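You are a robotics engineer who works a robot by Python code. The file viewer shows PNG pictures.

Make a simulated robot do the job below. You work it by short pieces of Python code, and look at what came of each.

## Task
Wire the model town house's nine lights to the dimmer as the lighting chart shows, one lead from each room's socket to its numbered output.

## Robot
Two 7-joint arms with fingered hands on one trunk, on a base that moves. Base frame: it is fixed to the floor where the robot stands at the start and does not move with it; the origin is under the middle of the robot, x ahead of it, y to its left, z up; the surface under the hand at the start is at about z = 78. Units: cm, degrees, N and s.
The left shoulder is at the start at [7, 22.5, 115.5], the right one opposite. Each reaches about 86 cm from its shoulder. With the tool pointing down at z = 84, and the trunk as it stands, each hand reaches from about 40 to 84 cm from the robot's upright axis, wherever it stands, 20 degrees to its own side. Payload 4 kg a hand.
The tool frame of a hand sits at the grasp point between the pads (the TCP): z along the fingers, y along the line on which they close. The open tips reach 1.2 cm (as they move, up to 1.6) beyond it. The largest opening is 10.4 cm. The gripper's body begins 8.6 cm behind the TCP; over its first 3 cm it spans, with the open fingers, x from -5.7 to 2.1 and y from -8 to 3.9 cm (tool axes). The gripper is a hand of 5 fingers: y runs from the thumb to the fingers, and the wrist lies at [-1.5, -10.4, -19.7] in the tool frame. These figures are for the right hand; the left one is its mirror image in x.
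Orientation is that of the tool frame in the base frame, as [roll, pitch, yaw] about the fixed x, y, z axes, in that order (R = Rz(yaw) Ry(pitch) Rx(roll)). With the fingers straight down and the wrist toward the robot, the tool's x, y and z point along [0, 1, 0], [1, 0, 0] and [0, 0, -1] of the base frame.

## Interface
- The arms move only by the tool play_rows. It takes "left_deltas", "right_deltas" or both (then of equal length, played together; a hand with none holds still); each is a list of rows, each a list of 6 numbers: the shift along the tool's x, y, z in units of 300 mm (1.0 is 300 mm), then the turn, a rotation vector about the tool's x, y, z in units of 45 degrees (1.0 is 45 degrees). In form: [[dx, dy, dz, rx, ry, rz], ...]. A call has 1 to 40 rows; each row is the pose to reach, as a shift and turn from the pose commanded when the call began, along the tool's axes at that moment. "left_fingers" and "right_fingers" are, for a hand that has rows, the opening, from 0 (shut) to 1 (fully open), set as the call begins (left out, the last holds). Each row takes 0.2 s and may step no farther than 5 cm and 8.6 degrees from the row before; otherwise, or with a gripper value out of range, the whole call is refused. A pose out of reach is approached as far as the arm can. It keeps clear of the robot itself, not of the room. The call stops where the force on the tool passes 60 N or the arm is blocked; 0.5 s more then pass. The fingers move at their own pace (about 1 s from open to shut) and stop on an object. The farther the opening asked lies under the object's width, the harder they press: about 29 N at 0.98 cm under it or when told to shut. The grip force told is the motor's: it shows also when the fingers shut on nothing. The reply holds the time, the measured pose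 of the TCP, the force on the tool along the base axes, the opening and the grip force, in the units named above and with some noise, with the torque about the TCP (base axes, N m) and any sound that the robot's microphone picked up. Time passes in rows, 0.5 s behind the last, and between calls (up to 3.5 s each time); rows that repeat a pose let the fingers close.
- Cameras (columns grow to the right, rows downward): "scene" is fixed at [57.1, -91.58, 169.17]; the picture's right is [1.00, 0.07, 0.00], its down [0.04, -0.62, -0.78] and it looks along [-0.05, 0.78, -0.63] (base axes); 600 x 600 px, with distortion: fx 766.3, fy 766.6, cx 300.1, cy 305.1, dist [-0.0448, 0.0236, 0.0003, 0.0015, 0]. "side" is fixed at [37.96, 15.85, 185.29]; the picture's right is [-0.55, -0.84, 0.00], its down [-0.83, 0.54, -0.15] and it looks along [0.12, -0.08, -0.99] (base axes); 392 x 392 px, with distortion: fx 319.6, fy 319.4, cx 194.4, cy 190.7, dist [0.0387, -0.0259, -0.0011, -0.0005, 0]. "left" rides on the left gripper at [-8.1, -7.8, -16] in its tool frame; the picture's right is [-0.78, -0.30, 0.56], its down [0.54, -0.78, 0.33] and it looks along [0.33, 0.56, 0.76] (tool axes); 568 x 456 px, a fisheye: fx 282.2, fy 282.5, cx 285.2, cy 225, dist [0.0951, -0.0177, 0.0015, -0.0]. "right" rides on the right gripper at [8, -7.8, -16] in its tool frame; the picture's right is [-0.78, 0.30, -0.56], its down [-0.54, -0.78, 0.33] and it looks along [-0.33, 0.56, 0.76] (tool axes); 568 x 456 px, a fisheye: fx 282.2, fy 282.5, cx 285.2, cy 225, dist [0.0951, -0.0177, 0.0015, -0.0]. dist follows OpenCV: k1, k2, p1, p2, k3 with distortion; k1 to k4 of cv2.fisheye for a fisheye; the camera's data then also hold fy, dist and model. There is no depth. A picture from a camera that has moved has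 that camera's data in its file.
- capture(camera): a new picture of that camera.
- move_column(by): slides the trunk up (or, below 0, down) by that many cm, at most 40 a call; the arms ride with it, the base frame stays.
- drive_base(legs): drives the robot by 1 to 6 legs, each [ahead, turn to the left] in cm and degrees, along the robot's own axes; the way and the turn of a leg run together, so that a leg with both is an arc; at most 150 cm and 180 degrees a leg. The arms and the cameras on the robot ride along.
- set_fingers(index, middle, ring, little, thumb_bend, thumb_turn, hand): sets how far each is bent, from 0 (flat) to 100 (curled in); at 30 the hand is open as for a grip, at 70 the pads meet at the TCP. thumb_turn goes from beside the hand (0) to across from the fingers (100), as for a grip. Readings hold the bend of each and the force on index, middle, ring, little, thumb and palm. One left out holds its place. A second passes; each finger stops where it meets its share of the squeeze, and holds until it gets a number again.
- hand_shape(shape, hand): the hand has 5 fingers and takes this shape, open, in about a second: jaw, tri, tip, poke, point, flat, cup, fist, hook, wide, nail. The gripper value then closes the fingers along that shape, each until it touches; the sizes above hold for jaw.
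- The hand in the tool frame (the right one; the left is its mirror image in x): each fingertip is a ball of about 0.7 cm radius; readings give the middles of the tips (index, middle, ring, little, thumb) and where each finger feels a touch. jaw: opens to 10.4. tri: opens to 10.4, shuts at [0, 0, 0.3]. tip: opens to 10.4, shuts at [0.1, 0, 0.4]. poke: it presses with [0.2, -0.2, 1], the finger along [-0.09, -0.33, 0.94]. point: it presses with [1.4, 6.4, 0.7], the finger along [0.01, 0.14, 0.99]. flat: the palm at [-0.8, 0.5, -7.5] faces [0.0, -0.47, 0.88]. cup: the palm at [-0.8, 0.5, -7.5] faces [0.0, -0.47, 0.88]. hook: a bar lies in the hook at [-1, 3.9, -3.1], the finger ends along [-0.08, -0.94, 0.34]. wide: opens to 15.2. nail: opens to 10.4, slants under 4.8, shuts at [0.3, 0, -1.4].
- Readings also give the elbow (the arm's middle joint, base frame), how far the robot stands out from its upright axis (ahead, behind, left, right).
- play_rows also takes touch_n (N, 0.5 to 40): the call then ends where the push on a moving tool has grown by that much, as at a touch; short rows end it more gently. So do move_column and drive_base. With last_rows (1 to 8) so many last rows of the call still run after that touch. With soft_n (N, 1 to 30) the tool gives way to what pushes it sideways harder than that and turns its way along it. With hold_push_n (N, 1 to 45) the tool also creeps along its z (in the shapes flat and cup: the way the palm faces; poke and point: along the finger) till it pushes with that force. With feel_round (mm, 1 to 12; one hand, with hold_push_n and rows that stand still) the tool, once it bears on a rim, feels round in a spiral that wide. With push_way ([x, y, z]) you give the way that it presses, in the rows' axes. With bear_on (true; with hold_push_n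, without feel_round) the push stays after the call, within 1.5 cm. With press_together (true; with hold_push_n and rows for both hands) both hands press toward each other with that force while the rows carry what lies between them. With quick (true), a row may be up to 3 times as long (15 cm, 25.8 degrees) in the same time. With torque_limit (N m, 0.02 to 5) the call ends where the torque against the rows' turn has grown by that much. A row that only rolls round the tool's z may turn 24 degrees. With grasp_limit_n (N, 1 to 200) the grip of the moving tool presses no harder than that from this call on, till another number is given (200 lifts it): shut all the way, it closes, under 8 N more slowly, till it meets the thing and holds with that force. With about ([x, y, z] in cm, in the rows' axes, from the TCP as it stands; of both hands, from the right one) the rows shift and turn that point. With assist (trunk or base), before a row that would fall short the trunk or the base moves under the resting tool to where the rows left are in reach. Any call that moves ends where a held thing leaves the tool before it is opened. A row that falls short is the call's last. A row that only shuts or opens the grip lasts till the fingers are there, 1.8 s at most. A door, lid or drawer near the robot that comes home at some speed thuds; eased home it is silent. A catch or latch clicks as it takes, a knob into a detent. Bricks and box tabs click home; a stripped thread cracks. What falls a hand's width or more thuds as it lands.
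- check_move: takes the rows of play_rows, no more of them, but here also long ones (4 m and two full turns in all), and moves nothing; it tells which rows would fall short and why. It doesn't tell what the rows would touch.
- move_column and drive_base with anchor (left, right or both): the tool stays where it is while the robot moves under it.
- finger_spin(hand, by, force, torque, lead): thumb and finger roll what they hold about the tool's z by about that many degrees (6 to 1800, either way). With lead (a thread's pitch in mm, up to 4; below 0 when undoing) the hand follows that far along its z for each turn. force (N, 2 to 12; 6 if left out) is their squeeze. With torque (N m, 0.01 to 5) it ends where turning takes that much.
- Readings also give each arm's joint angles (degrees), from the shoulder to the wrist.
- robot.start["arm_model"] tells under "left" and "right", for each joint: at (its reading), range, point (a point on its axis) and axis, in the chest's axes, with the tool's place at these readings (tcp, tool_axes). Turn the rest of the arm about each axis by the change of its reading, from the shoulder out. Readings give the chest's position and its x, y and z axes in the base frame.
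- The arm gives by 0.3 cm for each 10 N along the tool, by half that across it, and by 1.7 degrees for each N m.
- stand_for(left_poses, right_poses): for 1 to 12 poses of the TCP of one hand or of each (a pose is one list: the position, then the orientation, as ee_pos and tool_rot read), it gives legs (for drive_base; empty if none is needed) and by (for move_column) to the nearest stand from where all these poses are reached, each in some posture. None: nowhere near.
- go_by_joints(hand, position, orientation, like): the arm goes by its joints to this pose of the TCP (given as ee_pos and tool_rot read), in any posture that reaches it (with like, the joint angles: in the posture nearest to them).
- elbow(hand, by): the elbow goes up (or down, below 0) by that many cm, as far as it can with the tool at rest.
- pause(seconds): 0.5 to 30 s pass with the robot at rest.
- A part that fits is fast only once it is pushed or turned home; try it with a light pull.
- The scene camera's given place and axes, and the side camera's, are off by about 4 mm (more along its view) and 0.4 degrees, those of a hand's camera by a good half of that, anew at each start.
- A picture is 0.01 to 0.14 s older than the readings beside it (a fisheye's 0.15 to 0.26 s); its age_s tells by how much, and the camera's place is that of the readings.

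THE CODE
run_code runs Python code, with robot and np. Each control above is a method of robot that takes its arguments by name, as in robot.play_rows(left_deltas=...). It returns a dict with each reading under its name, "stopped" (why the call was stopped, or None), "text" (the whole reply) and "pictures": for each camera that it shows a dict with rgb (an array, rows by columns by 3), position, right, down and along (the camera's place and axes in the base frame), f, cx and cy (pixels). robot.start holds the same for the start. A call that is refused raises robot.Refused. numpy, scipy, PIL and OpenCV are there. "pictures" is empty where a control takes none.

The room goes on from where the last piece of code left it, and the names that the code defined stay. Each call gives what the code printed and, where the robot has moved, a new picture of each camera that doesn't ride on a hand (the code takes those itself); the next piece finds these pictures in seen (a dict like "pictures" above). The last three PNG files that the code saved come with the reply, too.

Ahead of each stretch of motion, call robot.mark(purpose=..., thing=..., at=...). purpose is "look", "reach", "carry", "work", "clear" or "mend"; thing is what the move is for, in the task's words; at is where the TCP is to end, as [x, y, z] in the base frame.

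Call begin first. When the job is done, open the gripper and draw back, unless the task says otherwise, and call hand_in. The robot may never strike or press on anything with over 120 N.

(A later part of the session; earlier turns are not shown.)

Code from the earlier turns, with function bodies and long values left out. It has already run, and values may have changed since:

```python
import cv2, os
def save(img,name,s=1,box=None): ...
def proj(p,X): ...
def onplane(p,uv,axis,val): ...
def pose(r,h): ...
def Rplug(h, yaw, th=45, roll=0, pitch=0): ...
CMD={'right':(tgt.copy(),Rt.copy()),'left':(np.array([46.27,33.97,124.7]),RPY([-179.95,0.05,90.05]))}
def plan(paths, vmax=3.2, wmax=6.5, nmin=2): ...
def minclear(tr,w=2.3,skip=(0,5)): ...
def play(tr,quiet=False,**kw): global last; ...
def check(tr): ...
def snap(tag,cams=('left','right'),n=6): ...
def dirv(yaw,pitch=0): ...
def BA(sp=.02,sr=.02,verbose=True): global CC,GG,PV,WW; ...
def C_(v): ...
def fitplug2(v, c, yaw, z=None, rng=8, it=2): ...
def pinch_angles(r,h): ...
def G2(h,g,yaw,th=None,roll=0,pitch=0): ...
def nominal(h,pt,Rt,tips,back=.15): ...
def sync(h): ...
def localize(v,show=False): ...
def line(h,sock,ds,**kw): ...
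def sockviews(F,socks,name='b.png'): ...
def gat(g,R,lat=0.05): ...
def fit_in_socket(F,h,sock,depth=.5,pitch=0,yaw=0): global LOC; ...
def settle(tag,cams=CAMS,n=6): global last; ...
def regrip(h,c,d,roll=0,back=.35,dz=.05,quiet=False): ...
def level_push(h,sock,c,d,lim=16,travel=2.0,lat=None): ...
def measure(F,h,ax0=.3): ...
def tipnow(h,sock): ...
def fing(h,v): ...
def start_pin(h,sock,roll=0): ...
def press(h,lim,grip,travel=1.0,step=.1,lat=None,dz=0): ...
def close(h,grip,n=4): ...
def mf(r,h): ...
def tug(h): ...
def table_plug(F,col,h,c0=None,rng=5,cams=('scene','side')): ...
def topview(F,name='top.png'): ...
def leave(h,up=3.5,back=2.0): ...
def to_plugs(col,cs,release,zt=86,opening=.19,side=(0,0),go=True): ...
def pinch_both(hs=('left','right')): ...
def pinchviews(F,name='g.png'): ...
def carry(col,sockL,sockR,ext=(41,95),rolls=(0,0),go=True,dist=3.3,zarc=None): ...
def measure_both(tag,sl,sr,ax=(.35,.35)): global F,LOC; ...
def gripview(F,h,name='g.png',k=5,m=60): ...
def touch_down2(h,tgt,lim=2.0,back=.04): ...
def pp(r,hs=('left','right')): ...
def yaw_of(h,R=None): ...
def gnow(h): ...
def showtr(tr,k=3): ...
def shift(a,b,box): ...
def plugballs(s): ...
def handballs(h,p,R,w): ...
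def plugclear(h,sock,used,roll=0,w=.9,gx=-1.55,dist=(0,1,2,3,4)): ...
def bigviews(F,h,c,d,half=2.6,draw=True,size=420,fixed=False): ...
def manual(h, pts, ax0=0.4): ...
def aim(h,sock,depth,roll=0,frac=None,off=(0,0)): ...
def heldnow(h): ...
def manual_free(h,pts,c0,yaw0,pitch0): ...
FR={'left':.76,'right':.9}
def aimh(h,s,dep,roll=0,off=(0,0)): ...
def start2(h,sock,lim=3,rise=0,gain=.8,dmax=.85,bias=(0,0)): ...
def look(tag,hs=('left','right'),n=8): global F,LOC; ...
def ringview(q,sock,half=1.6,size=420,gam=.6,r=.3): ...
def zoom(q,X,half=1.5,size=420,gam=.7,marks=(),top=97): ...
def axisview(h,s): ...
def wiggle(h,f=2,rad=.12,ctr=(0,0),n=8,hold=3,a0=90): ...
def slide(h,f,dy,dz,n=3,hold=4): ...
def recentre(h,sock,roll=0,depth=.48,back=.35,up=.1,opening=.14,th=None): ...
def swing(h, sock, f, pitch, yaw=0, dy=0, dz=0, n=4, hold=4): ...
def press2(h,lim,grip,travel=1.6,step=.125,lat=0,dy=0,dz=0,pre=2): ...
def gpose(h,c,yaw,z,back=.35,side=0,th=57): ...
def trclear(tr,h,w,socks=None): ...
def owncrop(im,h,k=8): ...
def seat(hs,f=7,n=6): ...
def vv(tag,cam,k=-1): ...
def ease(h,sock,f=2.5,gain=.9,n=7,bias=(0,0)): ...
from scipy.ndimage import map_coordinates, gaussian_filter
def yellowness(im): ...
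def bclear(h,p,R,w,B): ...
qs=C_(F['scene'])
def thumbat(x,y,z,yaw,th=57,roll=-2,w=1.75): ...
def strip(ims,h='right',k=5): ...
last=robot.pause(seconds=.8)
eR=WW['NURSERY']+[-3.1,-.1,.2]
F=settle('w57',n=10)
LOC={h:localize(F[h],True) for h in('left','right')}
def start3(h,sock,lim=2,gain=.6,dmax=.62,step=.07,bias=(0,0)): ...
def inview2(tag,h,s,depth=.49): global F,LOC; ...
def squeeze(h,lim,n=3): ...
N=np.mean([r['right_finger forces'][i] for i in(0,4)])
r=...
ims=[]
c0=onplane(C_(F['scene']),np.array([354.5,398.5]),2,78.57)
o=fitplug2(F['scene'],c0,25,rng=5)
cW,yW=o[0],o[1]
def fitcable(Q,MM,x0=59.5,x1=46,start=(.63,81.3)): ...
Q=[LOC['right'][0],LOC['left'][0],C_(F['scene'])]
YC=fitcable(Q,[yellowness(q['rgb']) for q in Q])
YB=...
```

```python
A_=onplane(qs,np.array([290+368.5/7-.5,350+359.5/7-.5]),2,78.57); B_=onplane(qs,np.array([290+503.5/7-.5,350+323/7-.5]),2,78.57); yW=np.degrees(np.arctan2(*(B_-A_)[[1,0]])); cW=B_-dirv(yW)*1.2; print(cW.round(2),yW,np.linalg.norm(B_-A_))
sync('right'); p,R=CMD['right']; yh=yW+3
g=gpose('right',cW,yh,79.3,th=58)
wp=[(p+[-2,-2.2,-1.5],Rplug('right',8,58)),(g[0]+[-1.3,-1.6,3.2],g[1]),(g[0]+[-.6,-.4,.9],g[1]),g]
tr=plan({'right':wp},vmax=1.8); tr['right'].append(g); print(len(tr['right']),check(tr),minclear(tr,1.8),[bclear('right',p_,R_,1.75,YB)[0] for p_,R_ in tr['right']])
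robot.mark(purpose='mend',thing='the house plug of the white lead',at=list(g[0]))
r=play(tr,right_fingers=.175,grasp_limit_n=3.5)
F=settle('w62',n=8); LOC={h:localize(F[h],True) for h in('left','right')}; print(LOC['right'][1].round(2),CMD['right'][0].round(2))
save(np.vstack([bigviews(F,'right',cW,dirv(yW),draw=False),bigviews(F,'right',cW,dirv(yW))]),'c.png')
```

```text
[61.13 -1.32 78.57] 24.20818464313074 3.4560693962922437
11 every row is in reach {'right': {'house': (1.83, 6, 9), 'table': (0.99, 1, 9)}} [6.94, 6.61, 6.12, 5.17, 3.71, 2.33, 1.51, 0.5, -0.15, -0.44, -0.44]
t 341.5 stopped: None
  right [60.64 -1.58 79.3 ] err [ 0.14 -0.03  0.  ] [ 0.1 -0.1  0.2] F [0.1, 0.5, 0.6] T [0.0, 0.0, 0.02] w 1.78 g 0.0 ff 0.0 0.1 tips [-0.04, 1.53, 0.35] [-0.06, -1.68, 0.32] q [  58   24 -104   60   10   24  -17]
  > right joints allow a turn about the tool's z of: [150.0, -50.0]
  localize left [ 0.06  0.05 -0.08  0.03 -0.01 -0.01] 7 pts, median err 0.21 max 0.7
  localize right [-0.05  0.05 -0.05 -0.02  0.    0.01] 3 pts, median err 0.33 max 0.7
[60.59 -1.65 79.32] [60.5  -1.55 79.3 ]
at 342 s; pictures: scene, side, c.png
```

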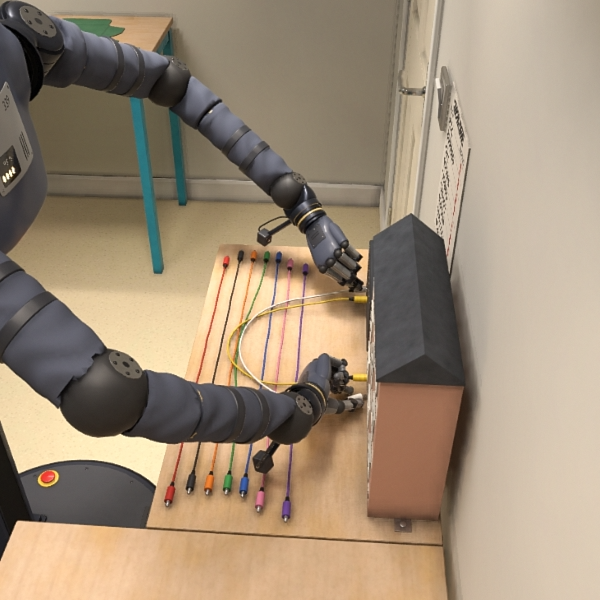

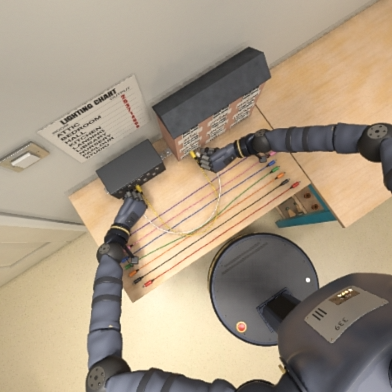

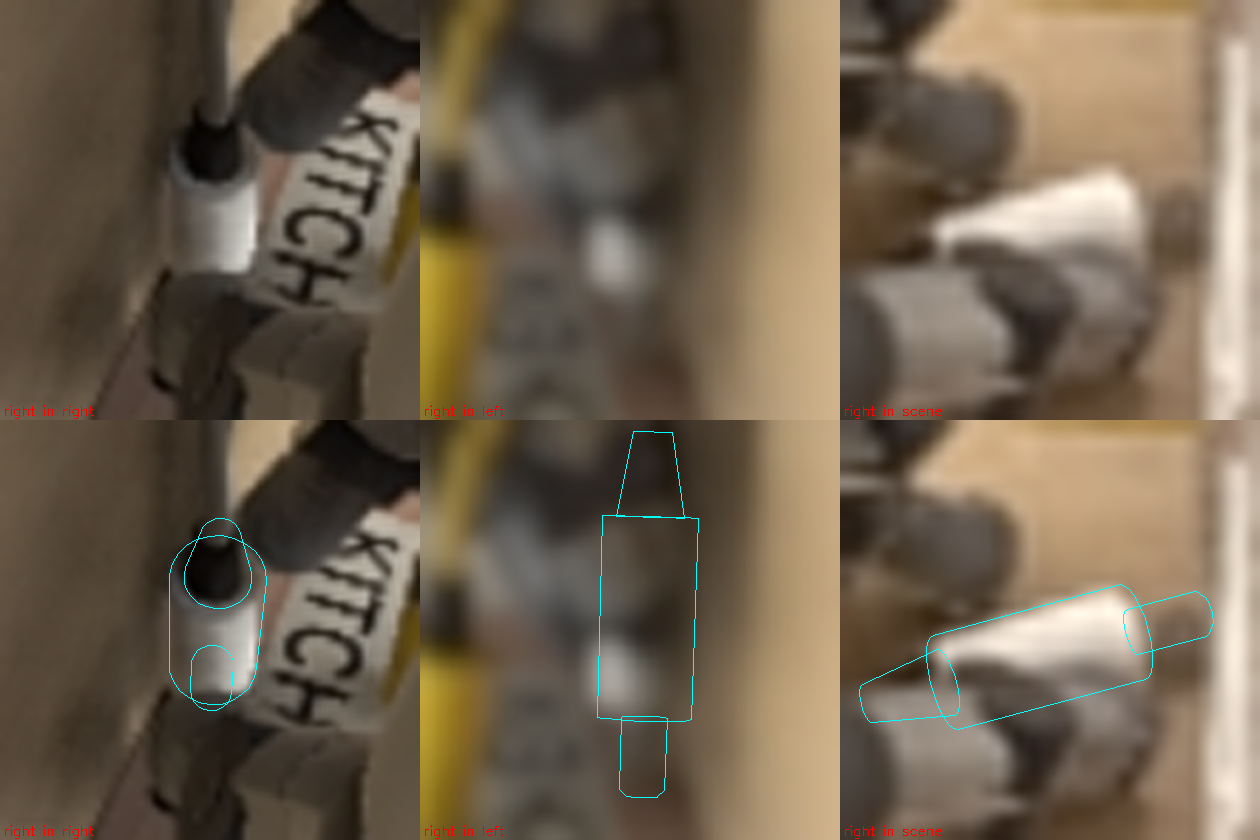

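```python
def down(h,tgt,z=78.95,n=3):
    # lower to table height, then close the gap by feel
    p,R=tgt; z0=CMD[h][0][2]; p0=CMD[h][0]
    tr={h:[(np.r_[p0[:2]+(p[:2]-p0[:2])*min(1,(i+1)/2),z0+(z-z0)*(i+1)/n],R) for i in range(n)]}; tr[h].append(tr[h][-1])
    r=play(tr,quiet=True); print(h,'down',r[h+'_ee_pos'],'ff',r[h+'_finger forces'][0],r[h+'_finger forces'][4],'F',r[h+'_wrist_force']); return r
sync('right'); cW=cW-dirv(yW)*.07
r=down('right',gpose('right',cW,yh,78.95,th=58),78.95)
if max(r['right_finger forces'][0],r['right_finger forces'][4])<.25:
    p,R=CMD['right']; r=play({'right':[(p-[0,0,.07],R)]*2},quiet=True); pp(r,['right'])
r=play({'right':[CMD['right']]*5},grasp_limit_n=3.5,quiet=True,right_fingers=0.0); pp(r,['right']); D0=snap('w63',('right',),10)['right']['rgb']; strip([vv('w62','right')['rgb'],D0])
```

```text
right down [60.41, -1.56, 78.93] ff 0.7 0.6 F [0.3, -0.8, 1.2]
right pos [60.33, -1.44, 79.03] w 0.0 g 3.2 ff 8.5 5.7 ang [29, 24] tips [0.1, 1.12, 0.46] [-0.11, -1.06, 0.37] F [-0.3, -0.07, 3.23] None
at 345 s; pictures: scene, side, g.png
```

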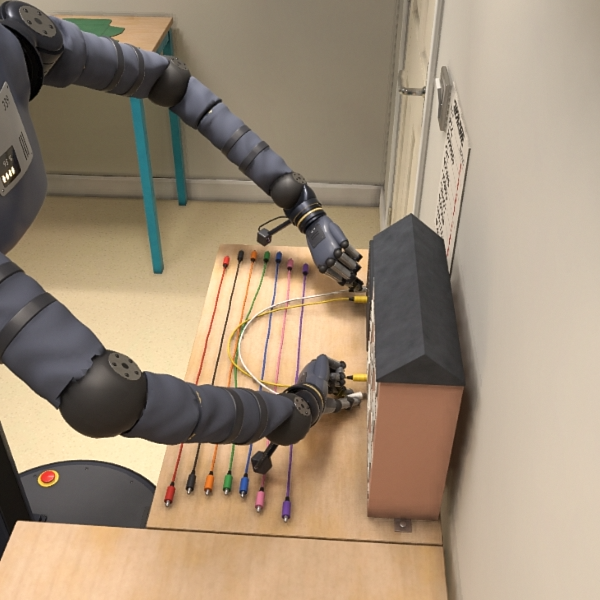

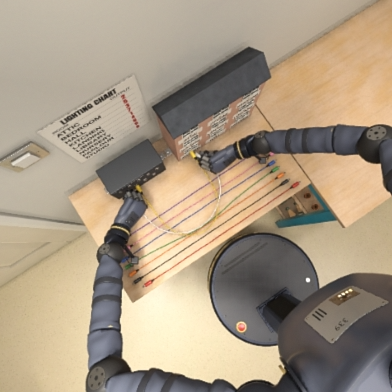

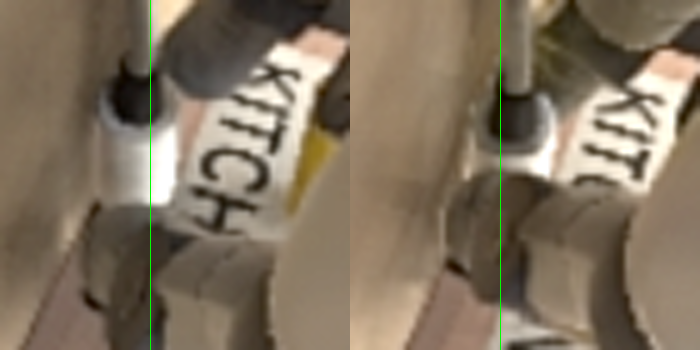

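```python
robot.mark(purpose='carry',thing='the white plug, to the nursery socket',at=list(G2('right',eR,0)[0]))
p,R=CMD['right']; r=play({'right':[(p+[-.05,-.05,.25],R),(p+[-.3,-.3,.7],R),(p+[-.7,-.7,1.3],R)]},quiet=True); pp(r,['right'])
F=settle('w64',n=10); pp(last,['right']); D1=F['right']['rgb']; strip([D0,D1])
```

```text
right pos [59.72, -2.36, 80.22] w 0.0 g 2.8 ff 5.9 5.7 ang [12, 25] tips [0.03, 0.99, 0.46] [-0.16, -1.15, 0.46] F [1.1, -0.3, -0.9] None
right pos [59.73, -2.32, 80.22] w 0.0 g 2.7 ff 5.9 5.6 ang [19, 28] tips [0.03, 0.99, 0.46] [-0.16, -1.15, 0.46] F [-0.06, -0.11, -0.01] None
at 346 s; pictures: scene, side, g.png
```

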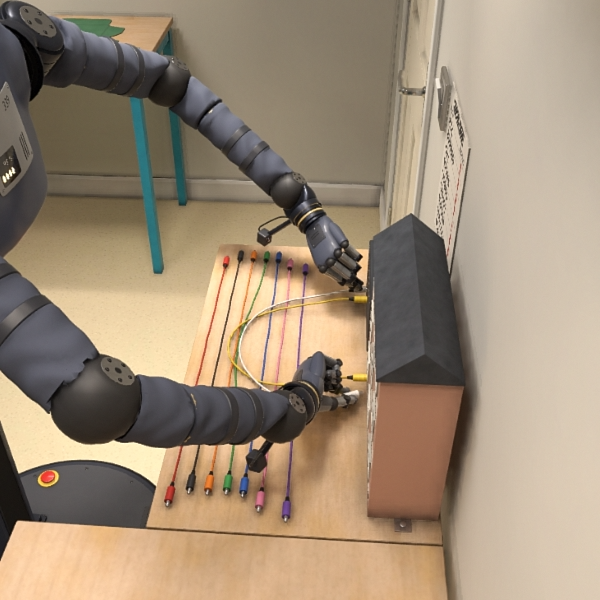

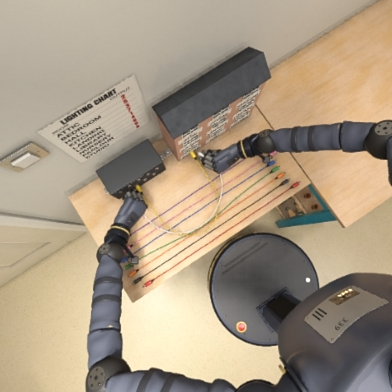

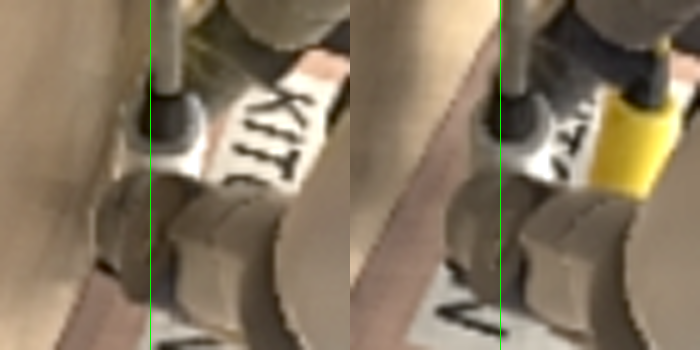

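```python
p,R=CMD['right']; r=play({'right':[(p+np.array([-.1,-.1,.2])*i,R) for i in(1,2,3)]},grasp_limit_n=7,quiet=True); pp(r,['right'])
F=settle('w65',n=10); pp(last,['right']); D2=F['right']['rgb']; strip([D0,D1,D2]); print(last['right_touch'])
```

```text
right pos [59.46, -2.45, 80.86] w 0.0 g 3.4 ff 5.8 5.8 ang [15, 30] tips [0.03, 0.99, 0.46] [-0.16, -1.15, 0.46] F [0.5, -0.1, 0.3] None
right pos [59.48, -2.47, 80.85] w 0.0 g 3.2 ff 5.8 5.7 ang [18, 23] tips [0.03, 0.99, 0.46] [-0.16, -1.15, 0.46] F [-0.07, 0.0, 0.0] None
[[0.19, 0.55, 0.47], None, None, None, [0.08, -0.62, 0.5]]
at 348 s; pictures: scene, side, g.png
```

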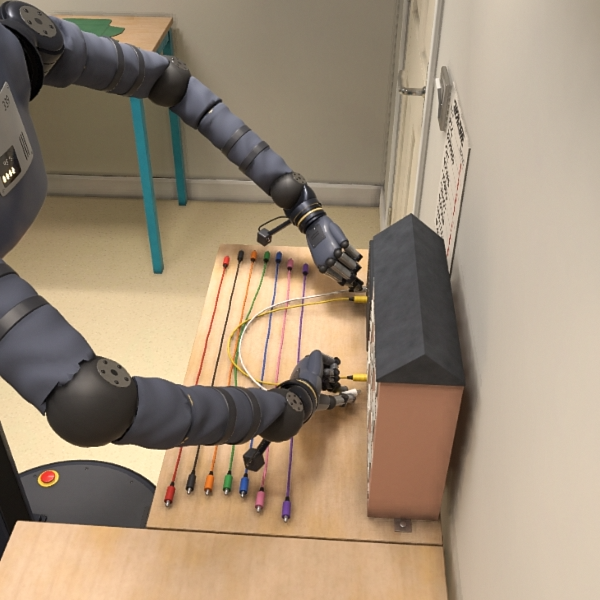

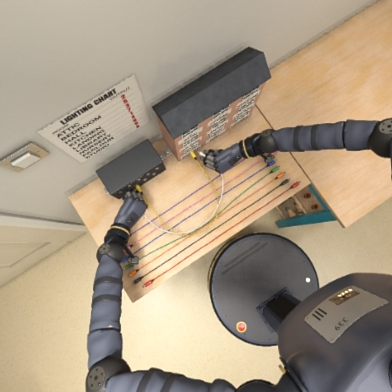

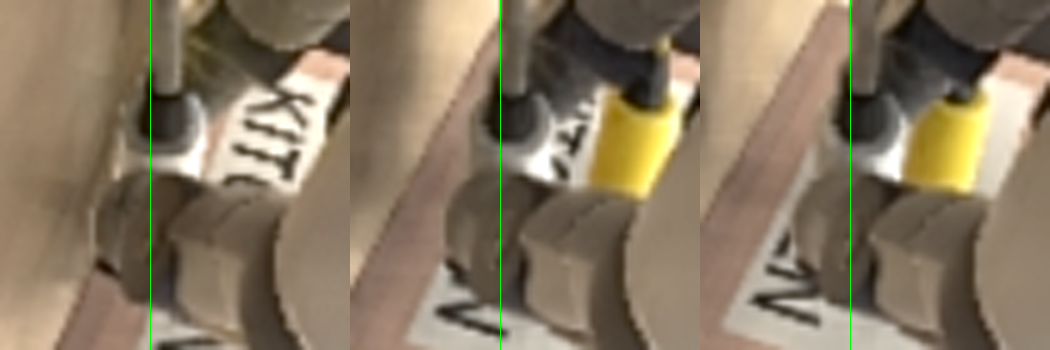

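```python
p,R=CMD['right']; r=play({'right':[(p+np.array([-.1,-.05,.15])*i,R) for i in(1,2,3)]},grasp_limit_n=17,quiet=True); pp(r,['right'])
F=settle('w66',n=10); pp(last,['right']); D3=F['right']['rgb']; strip([D1,D2,D3]); print(last['right_touch'])
```

```text
right pos [59.01, -2.6, 81.23] w 0.0 g 7.6 ff 10.5 10.5 ang [-4, 10] tips [0.11, 0.86, 0.5] [-0.06, -1.06, 0.35] F [-0.5, -0.5, -0.2] None
right pos [59.02, -2.62, 81.22] w 0.0 g 7.4 ff 10.5 10.6 ang [-9, 15] tips [0.11, 0.86, 0.5] [-0.06, -1.06, 0.35] F [0.05, -0.61, -0.39] None
[[0.08, 0.45, 0.43], None, None, None, [0.0, -0.59, 0.49]]
at 349 s; pictures: scene, side, g.png
```

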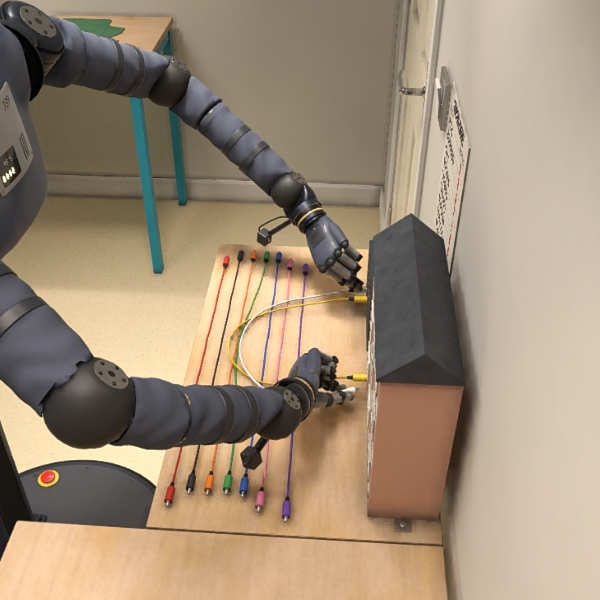

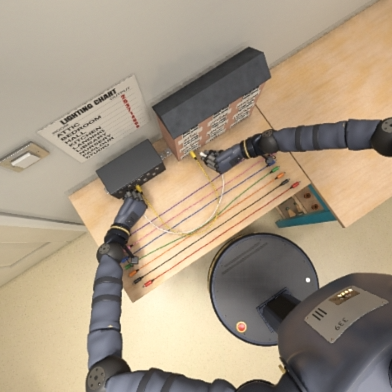

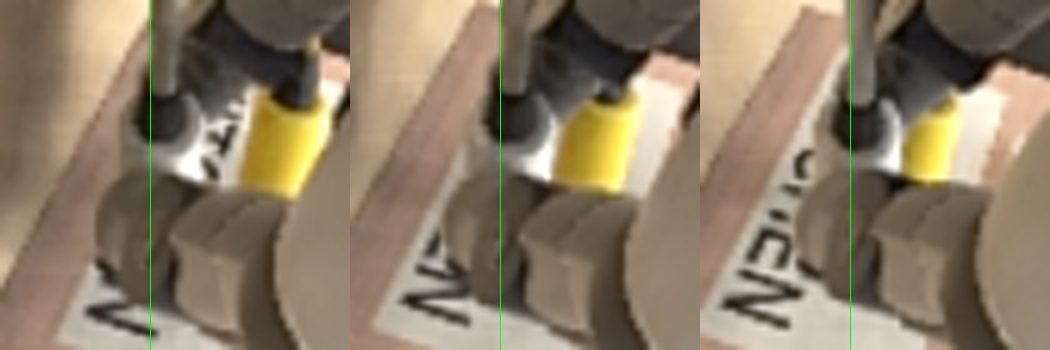

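```python
g0=gnow('right'); eR=WW['NURSERY']+[-3.05,0,.28]
tr=plan({'right':[G2('right',g0+[-.3,.3,3.5],19),G2('right',eR+[-.9,-.5,-1.0],3),G2('right',eR,0)]},vmax=1.8); tr['right'].append(tr['right'][-1])
print(len(tr['right']),check(tr),minclear(tr,.7)); r=play(tr); pp(r,['right'])
F=settle('w67',n=10); LOC={h:localize(F[h],True) for h in('left','right')}; pp(last,['right'])
q,pt,Rt=LOC['right']; c0,d0=nominal('right',pt,Rt,F['right']['tips'],.35)
save(np.vstack([bigviews(F,'right',c0,d0,draw=False),bigviews(F,'right',c0,d0)]),'c.png'); print(pt.round(2),CMD['right'][0].round(2)); strip([D3,F['right']['rgb']])
```

```text
8 every row is in reach {'right': {'house': (3.6, 6, 0), 'table': (3.97, 1, 0)}}
t 350.7 stopped: None
  right [59.6   0.6  90.35] err [-0.05 -0.03  0.13] [-0.1 -0.4 -0.1] F [0.6, -0.4, 0.0] T [-0.02, 0.0, -0.04] w 0.0 g 7.8 ff 9.7 9.6 tips [0.15, 1.01, 0.54] [-0.06, -1.06, 0.35] q [ 46  29 -77  95   4 -28 -16]
  > right joints allow a turn about the tool's z of: [50.0, -150.0]
right pos [59.6, 0.6, 90.35] w 0.0 g 7.8 ff 9.7 9.6 ang [-7, 22] tips [0.15, 1.01, 0.54] [-0.06, -1.06, 0.35] F [0.6, -0.4, 0.0] None
  localize left [ 0.06  0.05 -0.07  0.03  0.    0.01] 7 pts, median err 0.28 max 0.8
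  localize right [-0.02 -0.03  0.01 -0.06 -0.01  0.03] 19 pts, median err 0.24 max 0.8
right pos [59.6, 0.61, 90.34] w 0.0 g 8.1 ff 9.7 9.6 ang [-14, 6] tips [0.15, 1.01, 0.54] [-0.06, -1.06, 0.35] F [0.52, 0.25, -0.25] None
[59.64  0.65 90.38] [59.65  0.63 90.22]
at 351 s; pictures: scene, side, c.png, g.png
```

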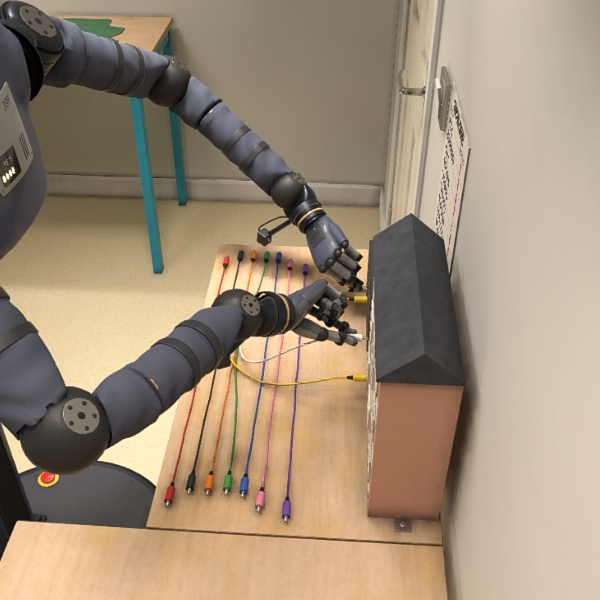

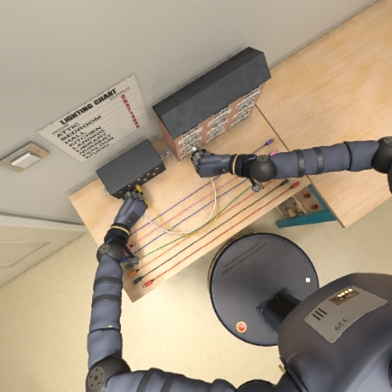

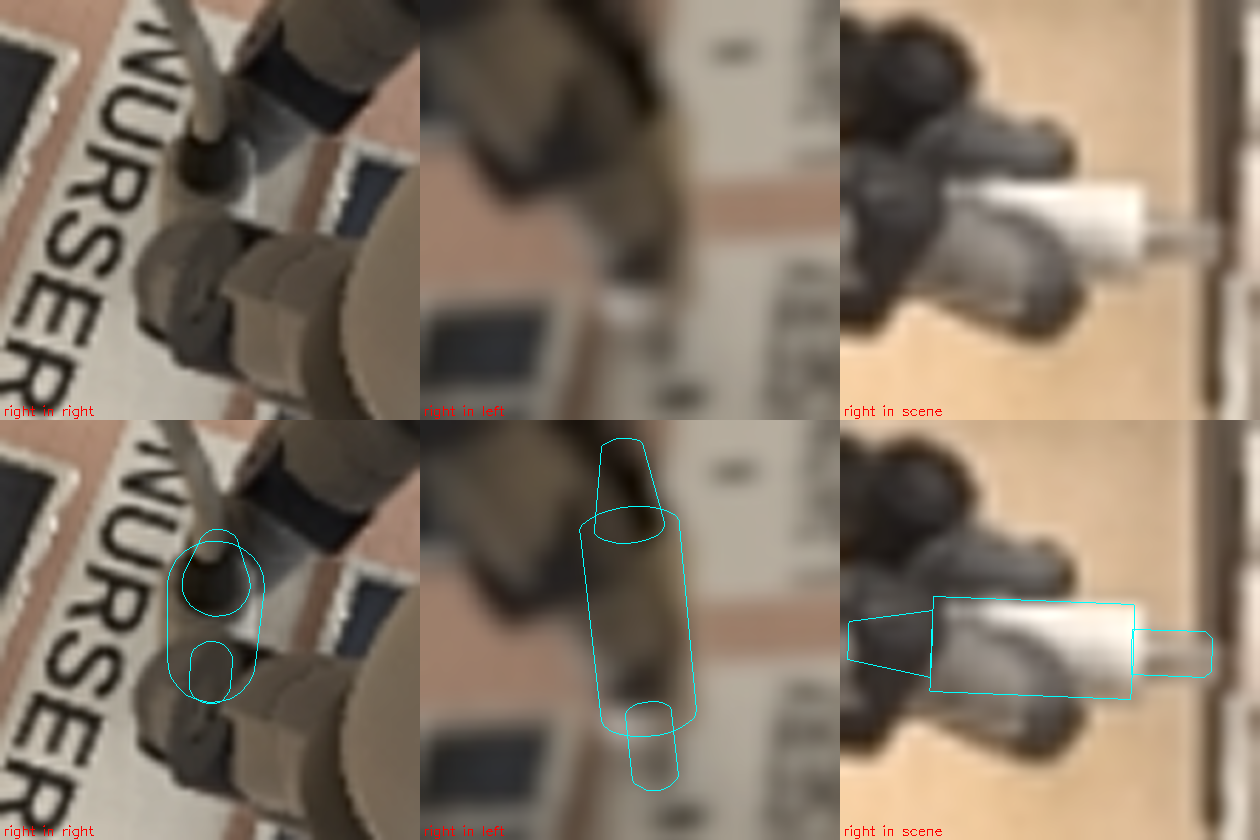

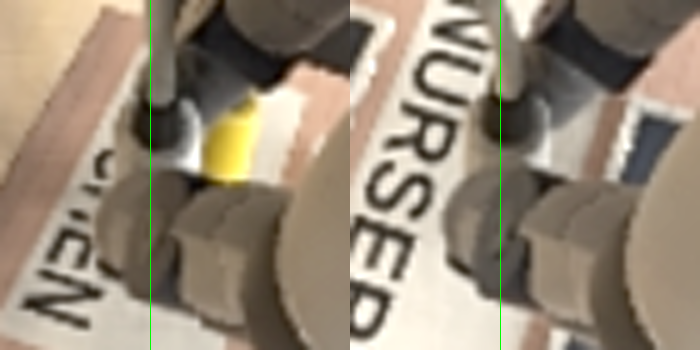

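```python
cr,dr=manual('right',[('right',-1.2,208,168,3),('right',1.2,204,238,7),('left',2.15,648,368,10),('scene',2.15,1221,238,7),('scene',1.2,1145,235,6)],.4)
print(tipnow('right','NURSERY')); sync('right'); FR['right']=1.0
robot.mark(purpose='work',thing='the white plug into the nursery socket',at=list(aim('right','NURSERY',.95)[0]))
tg=aimh('right','NURSERY',-.22); tr=plan({'right':[tg]},vmax=.3,wmax=3); tr['right'].append(tg)
r=play(tr); look('w68',('right',)); print(LOC['right'][1].round(2),tipnow('right','NURSERY')); pp(last,['right']); save(axisview('right','NURSERY'),'d.png')
```

```text
right x [ 0.08 -0.01 -0.06  0.4   1.12] res [ 0.  -0.1  0.5  0.7  1.   0.4  0.1 -0.3 -0.5 -0.1  0.2 -0.1 -0.4  0.1  0.1] c [60.42  0.63 89.94] d [1.    0.006 0.029]
[-0.44  0.01  0.26]
t 352.4 stopped: None
  right [59.67  0.66 90.15] err [-0.21  0.01 -0.05] [-0.2 -0.   0.1] F [1.0, -0.1, 0.8] T [0.0, 0.04, -0.03] w 0.0 g 7.4 ff 9.7 9.6 tips [0.15, 1.01, 0.54] [-0.06, -1.06, 0.35] q [ 47  28 -78  94   6 -29 -17]
  > right joints allow a turn about the tool's z of: [50.0, -150.0]
[59.76  0.63 90.11] [-0.33 -0.02 -0.09]
right pos [59.66, 0.65, 90.14] w 0.0 g 8.0 ff 9.6 9.6 ang [-3, 12] tips [0.15, 1.01, 0.54] [-0.06, -1.06, 0.35] F [0.05, -0.01, 0.09] None
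px per cm [106, 98, 95]
at 353 s; pictures: scene, side, c.png, d.png
```

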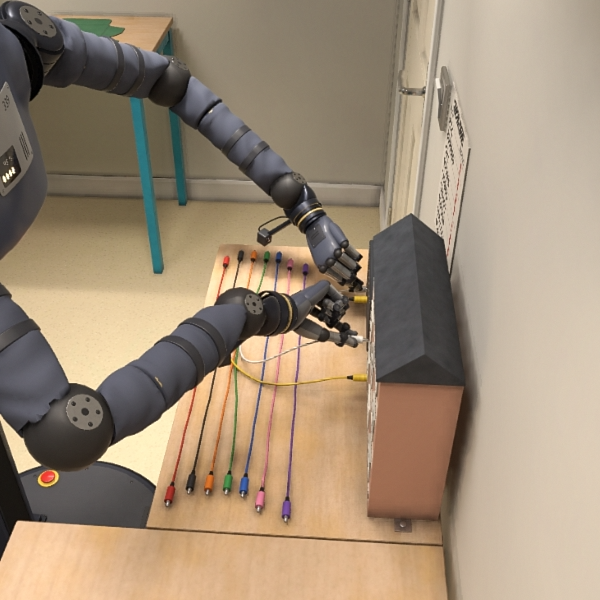

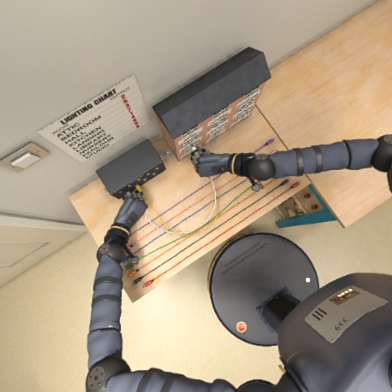

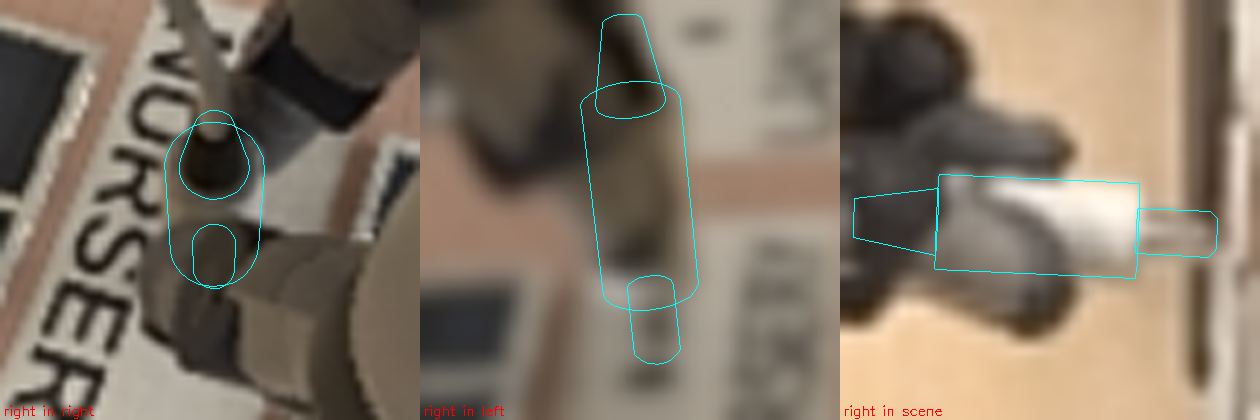

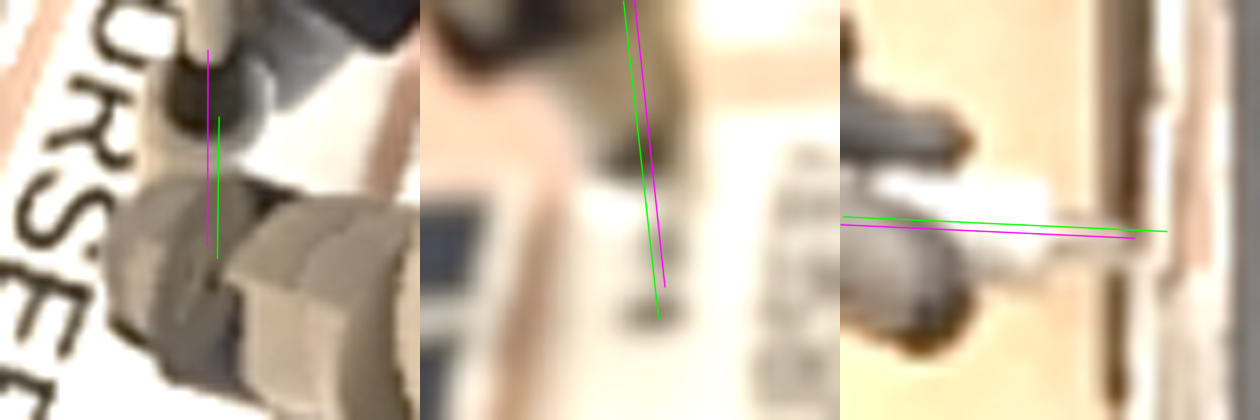

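```python
start3('right','NURSERY',lim=3.4,gain=.4,dmax=.72,step=.08); inview2('w69','right','NURSERY',.33); strip([vv('w68','right')['rgb'],F['right']['rgb']])
```

```text
right start: row depth 0.56 depth by reading 0.4 moved [ 0.73  0.14 -0.06] F [-1.3, -1.1, -0.8] ff 17.1 16.9 tips [0.15, 1.01, 0.54] [-0.12, -1.08, 0.42]  the force on the tool changed by as much as 
right pos [60.42, 0.8, 90.06] w 0.0 g 7.7 ff 9.9 10.2 ang [1, 12] tips [0.15, 1.01, 0.54] [-0.13, -1.19, 0.39] F [-0.65, -0.18, 0.59] None
tip by rigid model [ 0.29  0.12 -0.16]
at 356 s; pictures: scene, side, c.png, g.png
```

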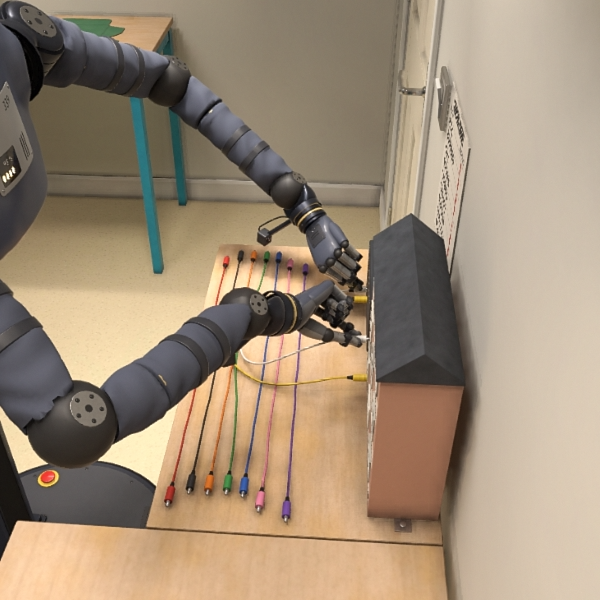

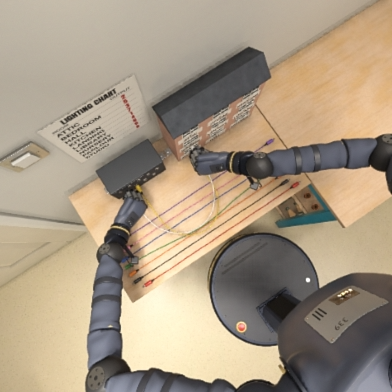

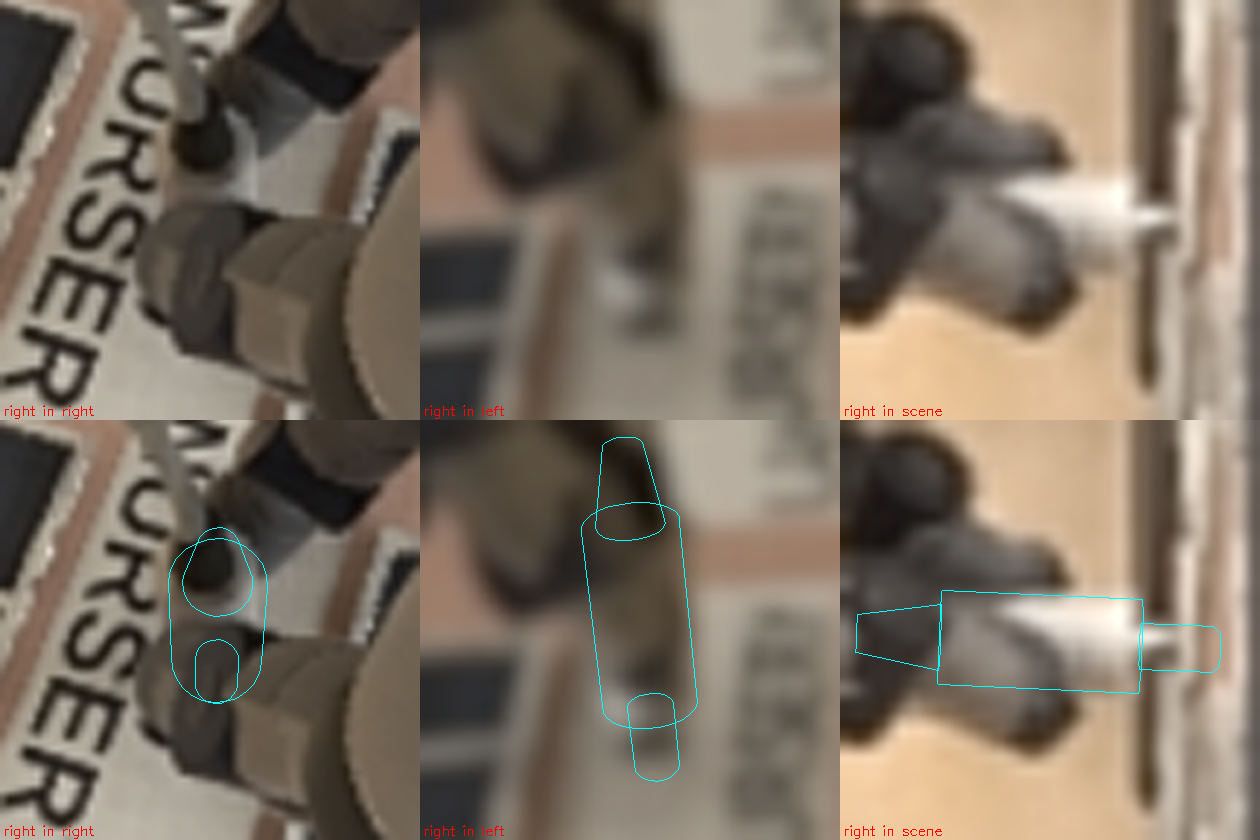

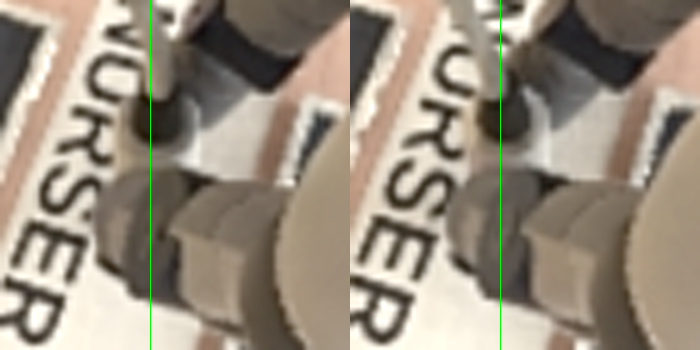

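```python
def press3(h,lim,travel=.7,step=.08,lat=0,dy=0,dz=0,pre=2,grip=None):
    p,R=CMD[h]; p1=p+[0,dy,dz]
    tr={h:[(p+(p1-p)*(i+1)/pre,R) for i in range(pre)]+[(p1+np.array([1,lat,0])*step*i,R) for i in range(1,int(round(travel/step))+1)]}
    x0=pose(last,h)[0]; r=play(tr,touch_n=lim,quiet=True,**({} if grip is None else dict(grasp_limit_n=grip)))
    if r['stopped'] and 'force' in r['stopped']: CMD[h]=(CMD[h][0]-np.array([r[h+'_wrist_force'][0]*.04,0,0]),R)
    print(h,'press: moved',(pose(r,h)[0]-x0).round(2),'F',r[h+'_wrist_force'],'g',r[h+'_gripper_force'],'ff',r[h+'_finger forces'][0],r[h+'_finger forces'][4],'ang',pinch_angles(r,h),'tips',r[h+'_fingertips'][0],r[h+'_fingertips'][4],[l[:70] for l in r['text'].split('\n') if l.startswith(('heard','stopped'))]); return r
press3('right',3.9,.56,dy=-.13,dz=.09); inview2('w70','right','NURSERY',.33); strip([vv('w68','right')['rgb'],vv('w69','right')['rgb'],F['right']['rgb']])
```

```text
right press: moved [ 0.04 -0.09  0.09] F [-1.0, 0.2, 0.2] g 16.5 ff 17.4 17.2 ang [-1, 20] tips [0.15, 1.01, 0.54] [-0.08, -1.04, 0.32] ['stopped in row 8 (right hand): the force on the tool changed by as muc']
right pos [60.45, 0.7, 90.16] w 0.0 g 7.5 ff 10.7 10.8 ang [12, 30] tips [0.0, 1.0, 0.54] [-0.08, -1.01, 0.41] F [-0.15, 0.02, 0.0] None
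tip by rigid model [ 0.37  0.05 -0.08]
at 358 s; pictures: scene, side, c.png, g.png
```

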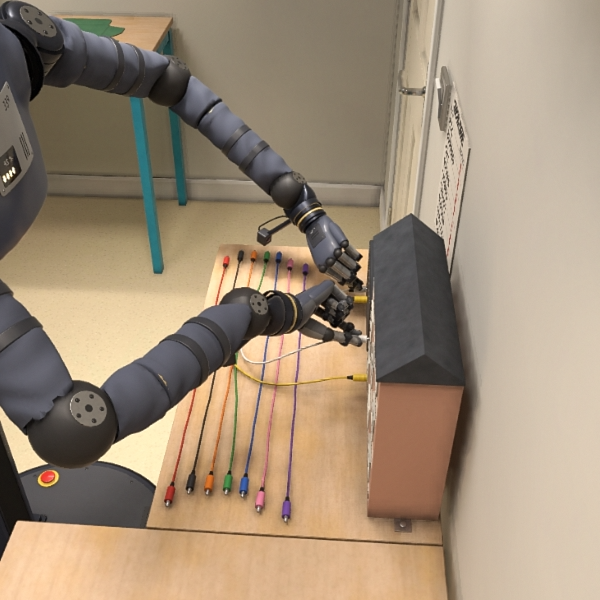

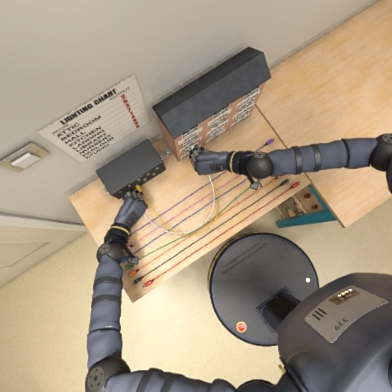

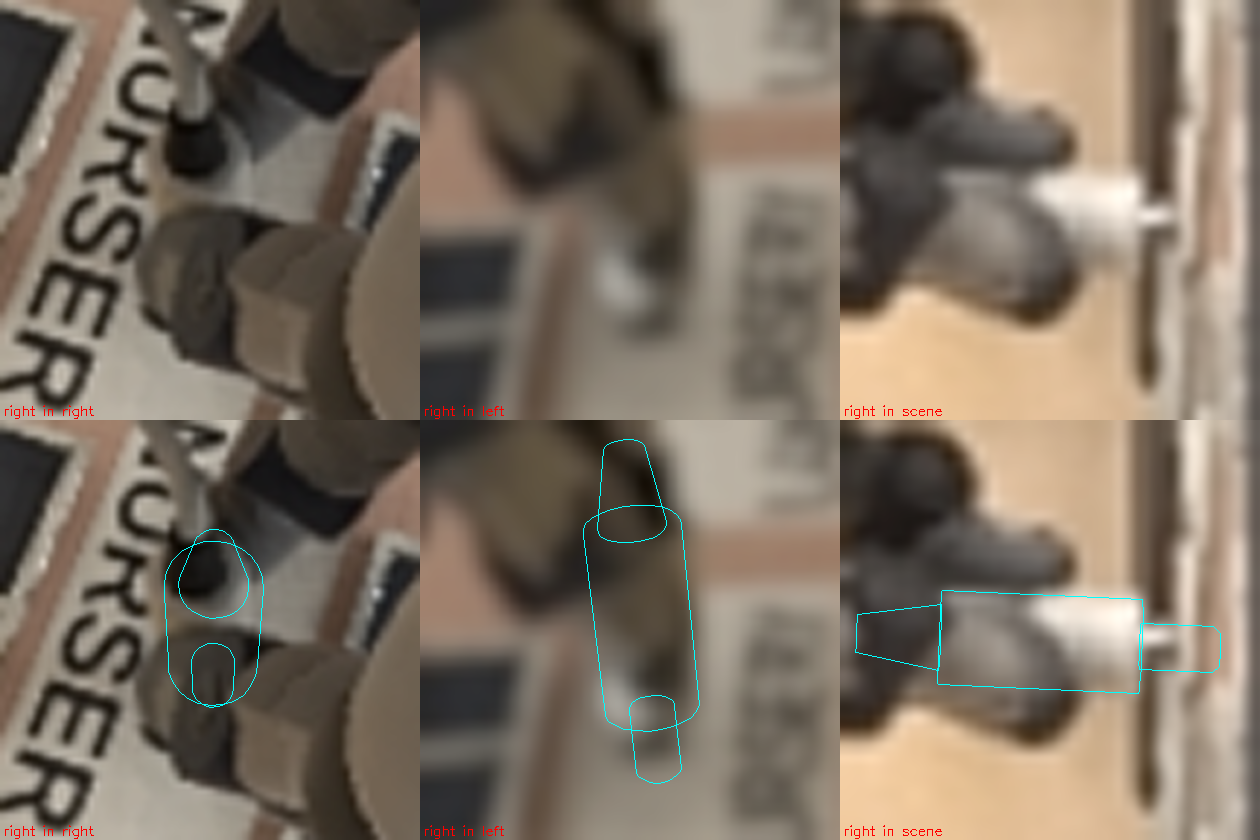

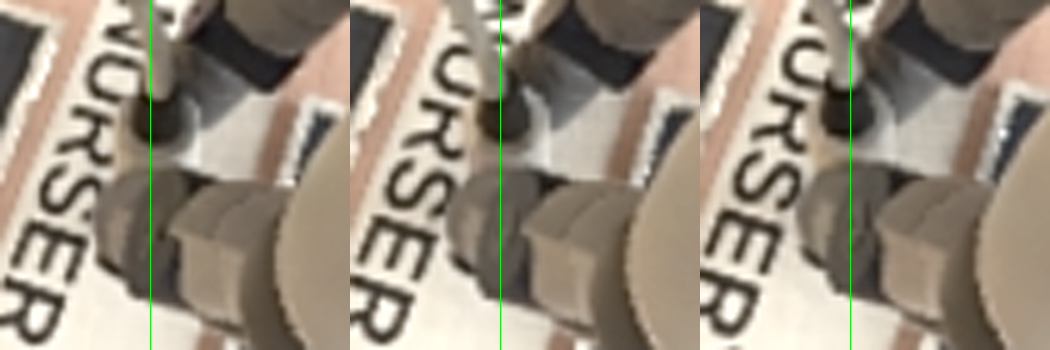

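```python
p,R=CMD['right']; r=play({'right':[(p,R),(p,R),(p+[0,0,-.12],R),(p+[0,0,-.24],R)]},right_fingers=.145,quiet=True)
inview2('w71','right','NURSERY',.33); strip([vv('w70','right')['rgb'],F['right']['rgb']])
```

```text
right pos [60.46, 0.65, 89.9] w 1.42 g 0.0 ff 0.0 0.1 ang None tips [0.09, 1.54, 0.39] [0.06, -1.6, 0.26] F [-0.37, -0.24, 0.0] None
tip by rigid model [ 0.36  0.05 -0.35]
at 361 s; pictures: scene, side, c.png, g.png
```

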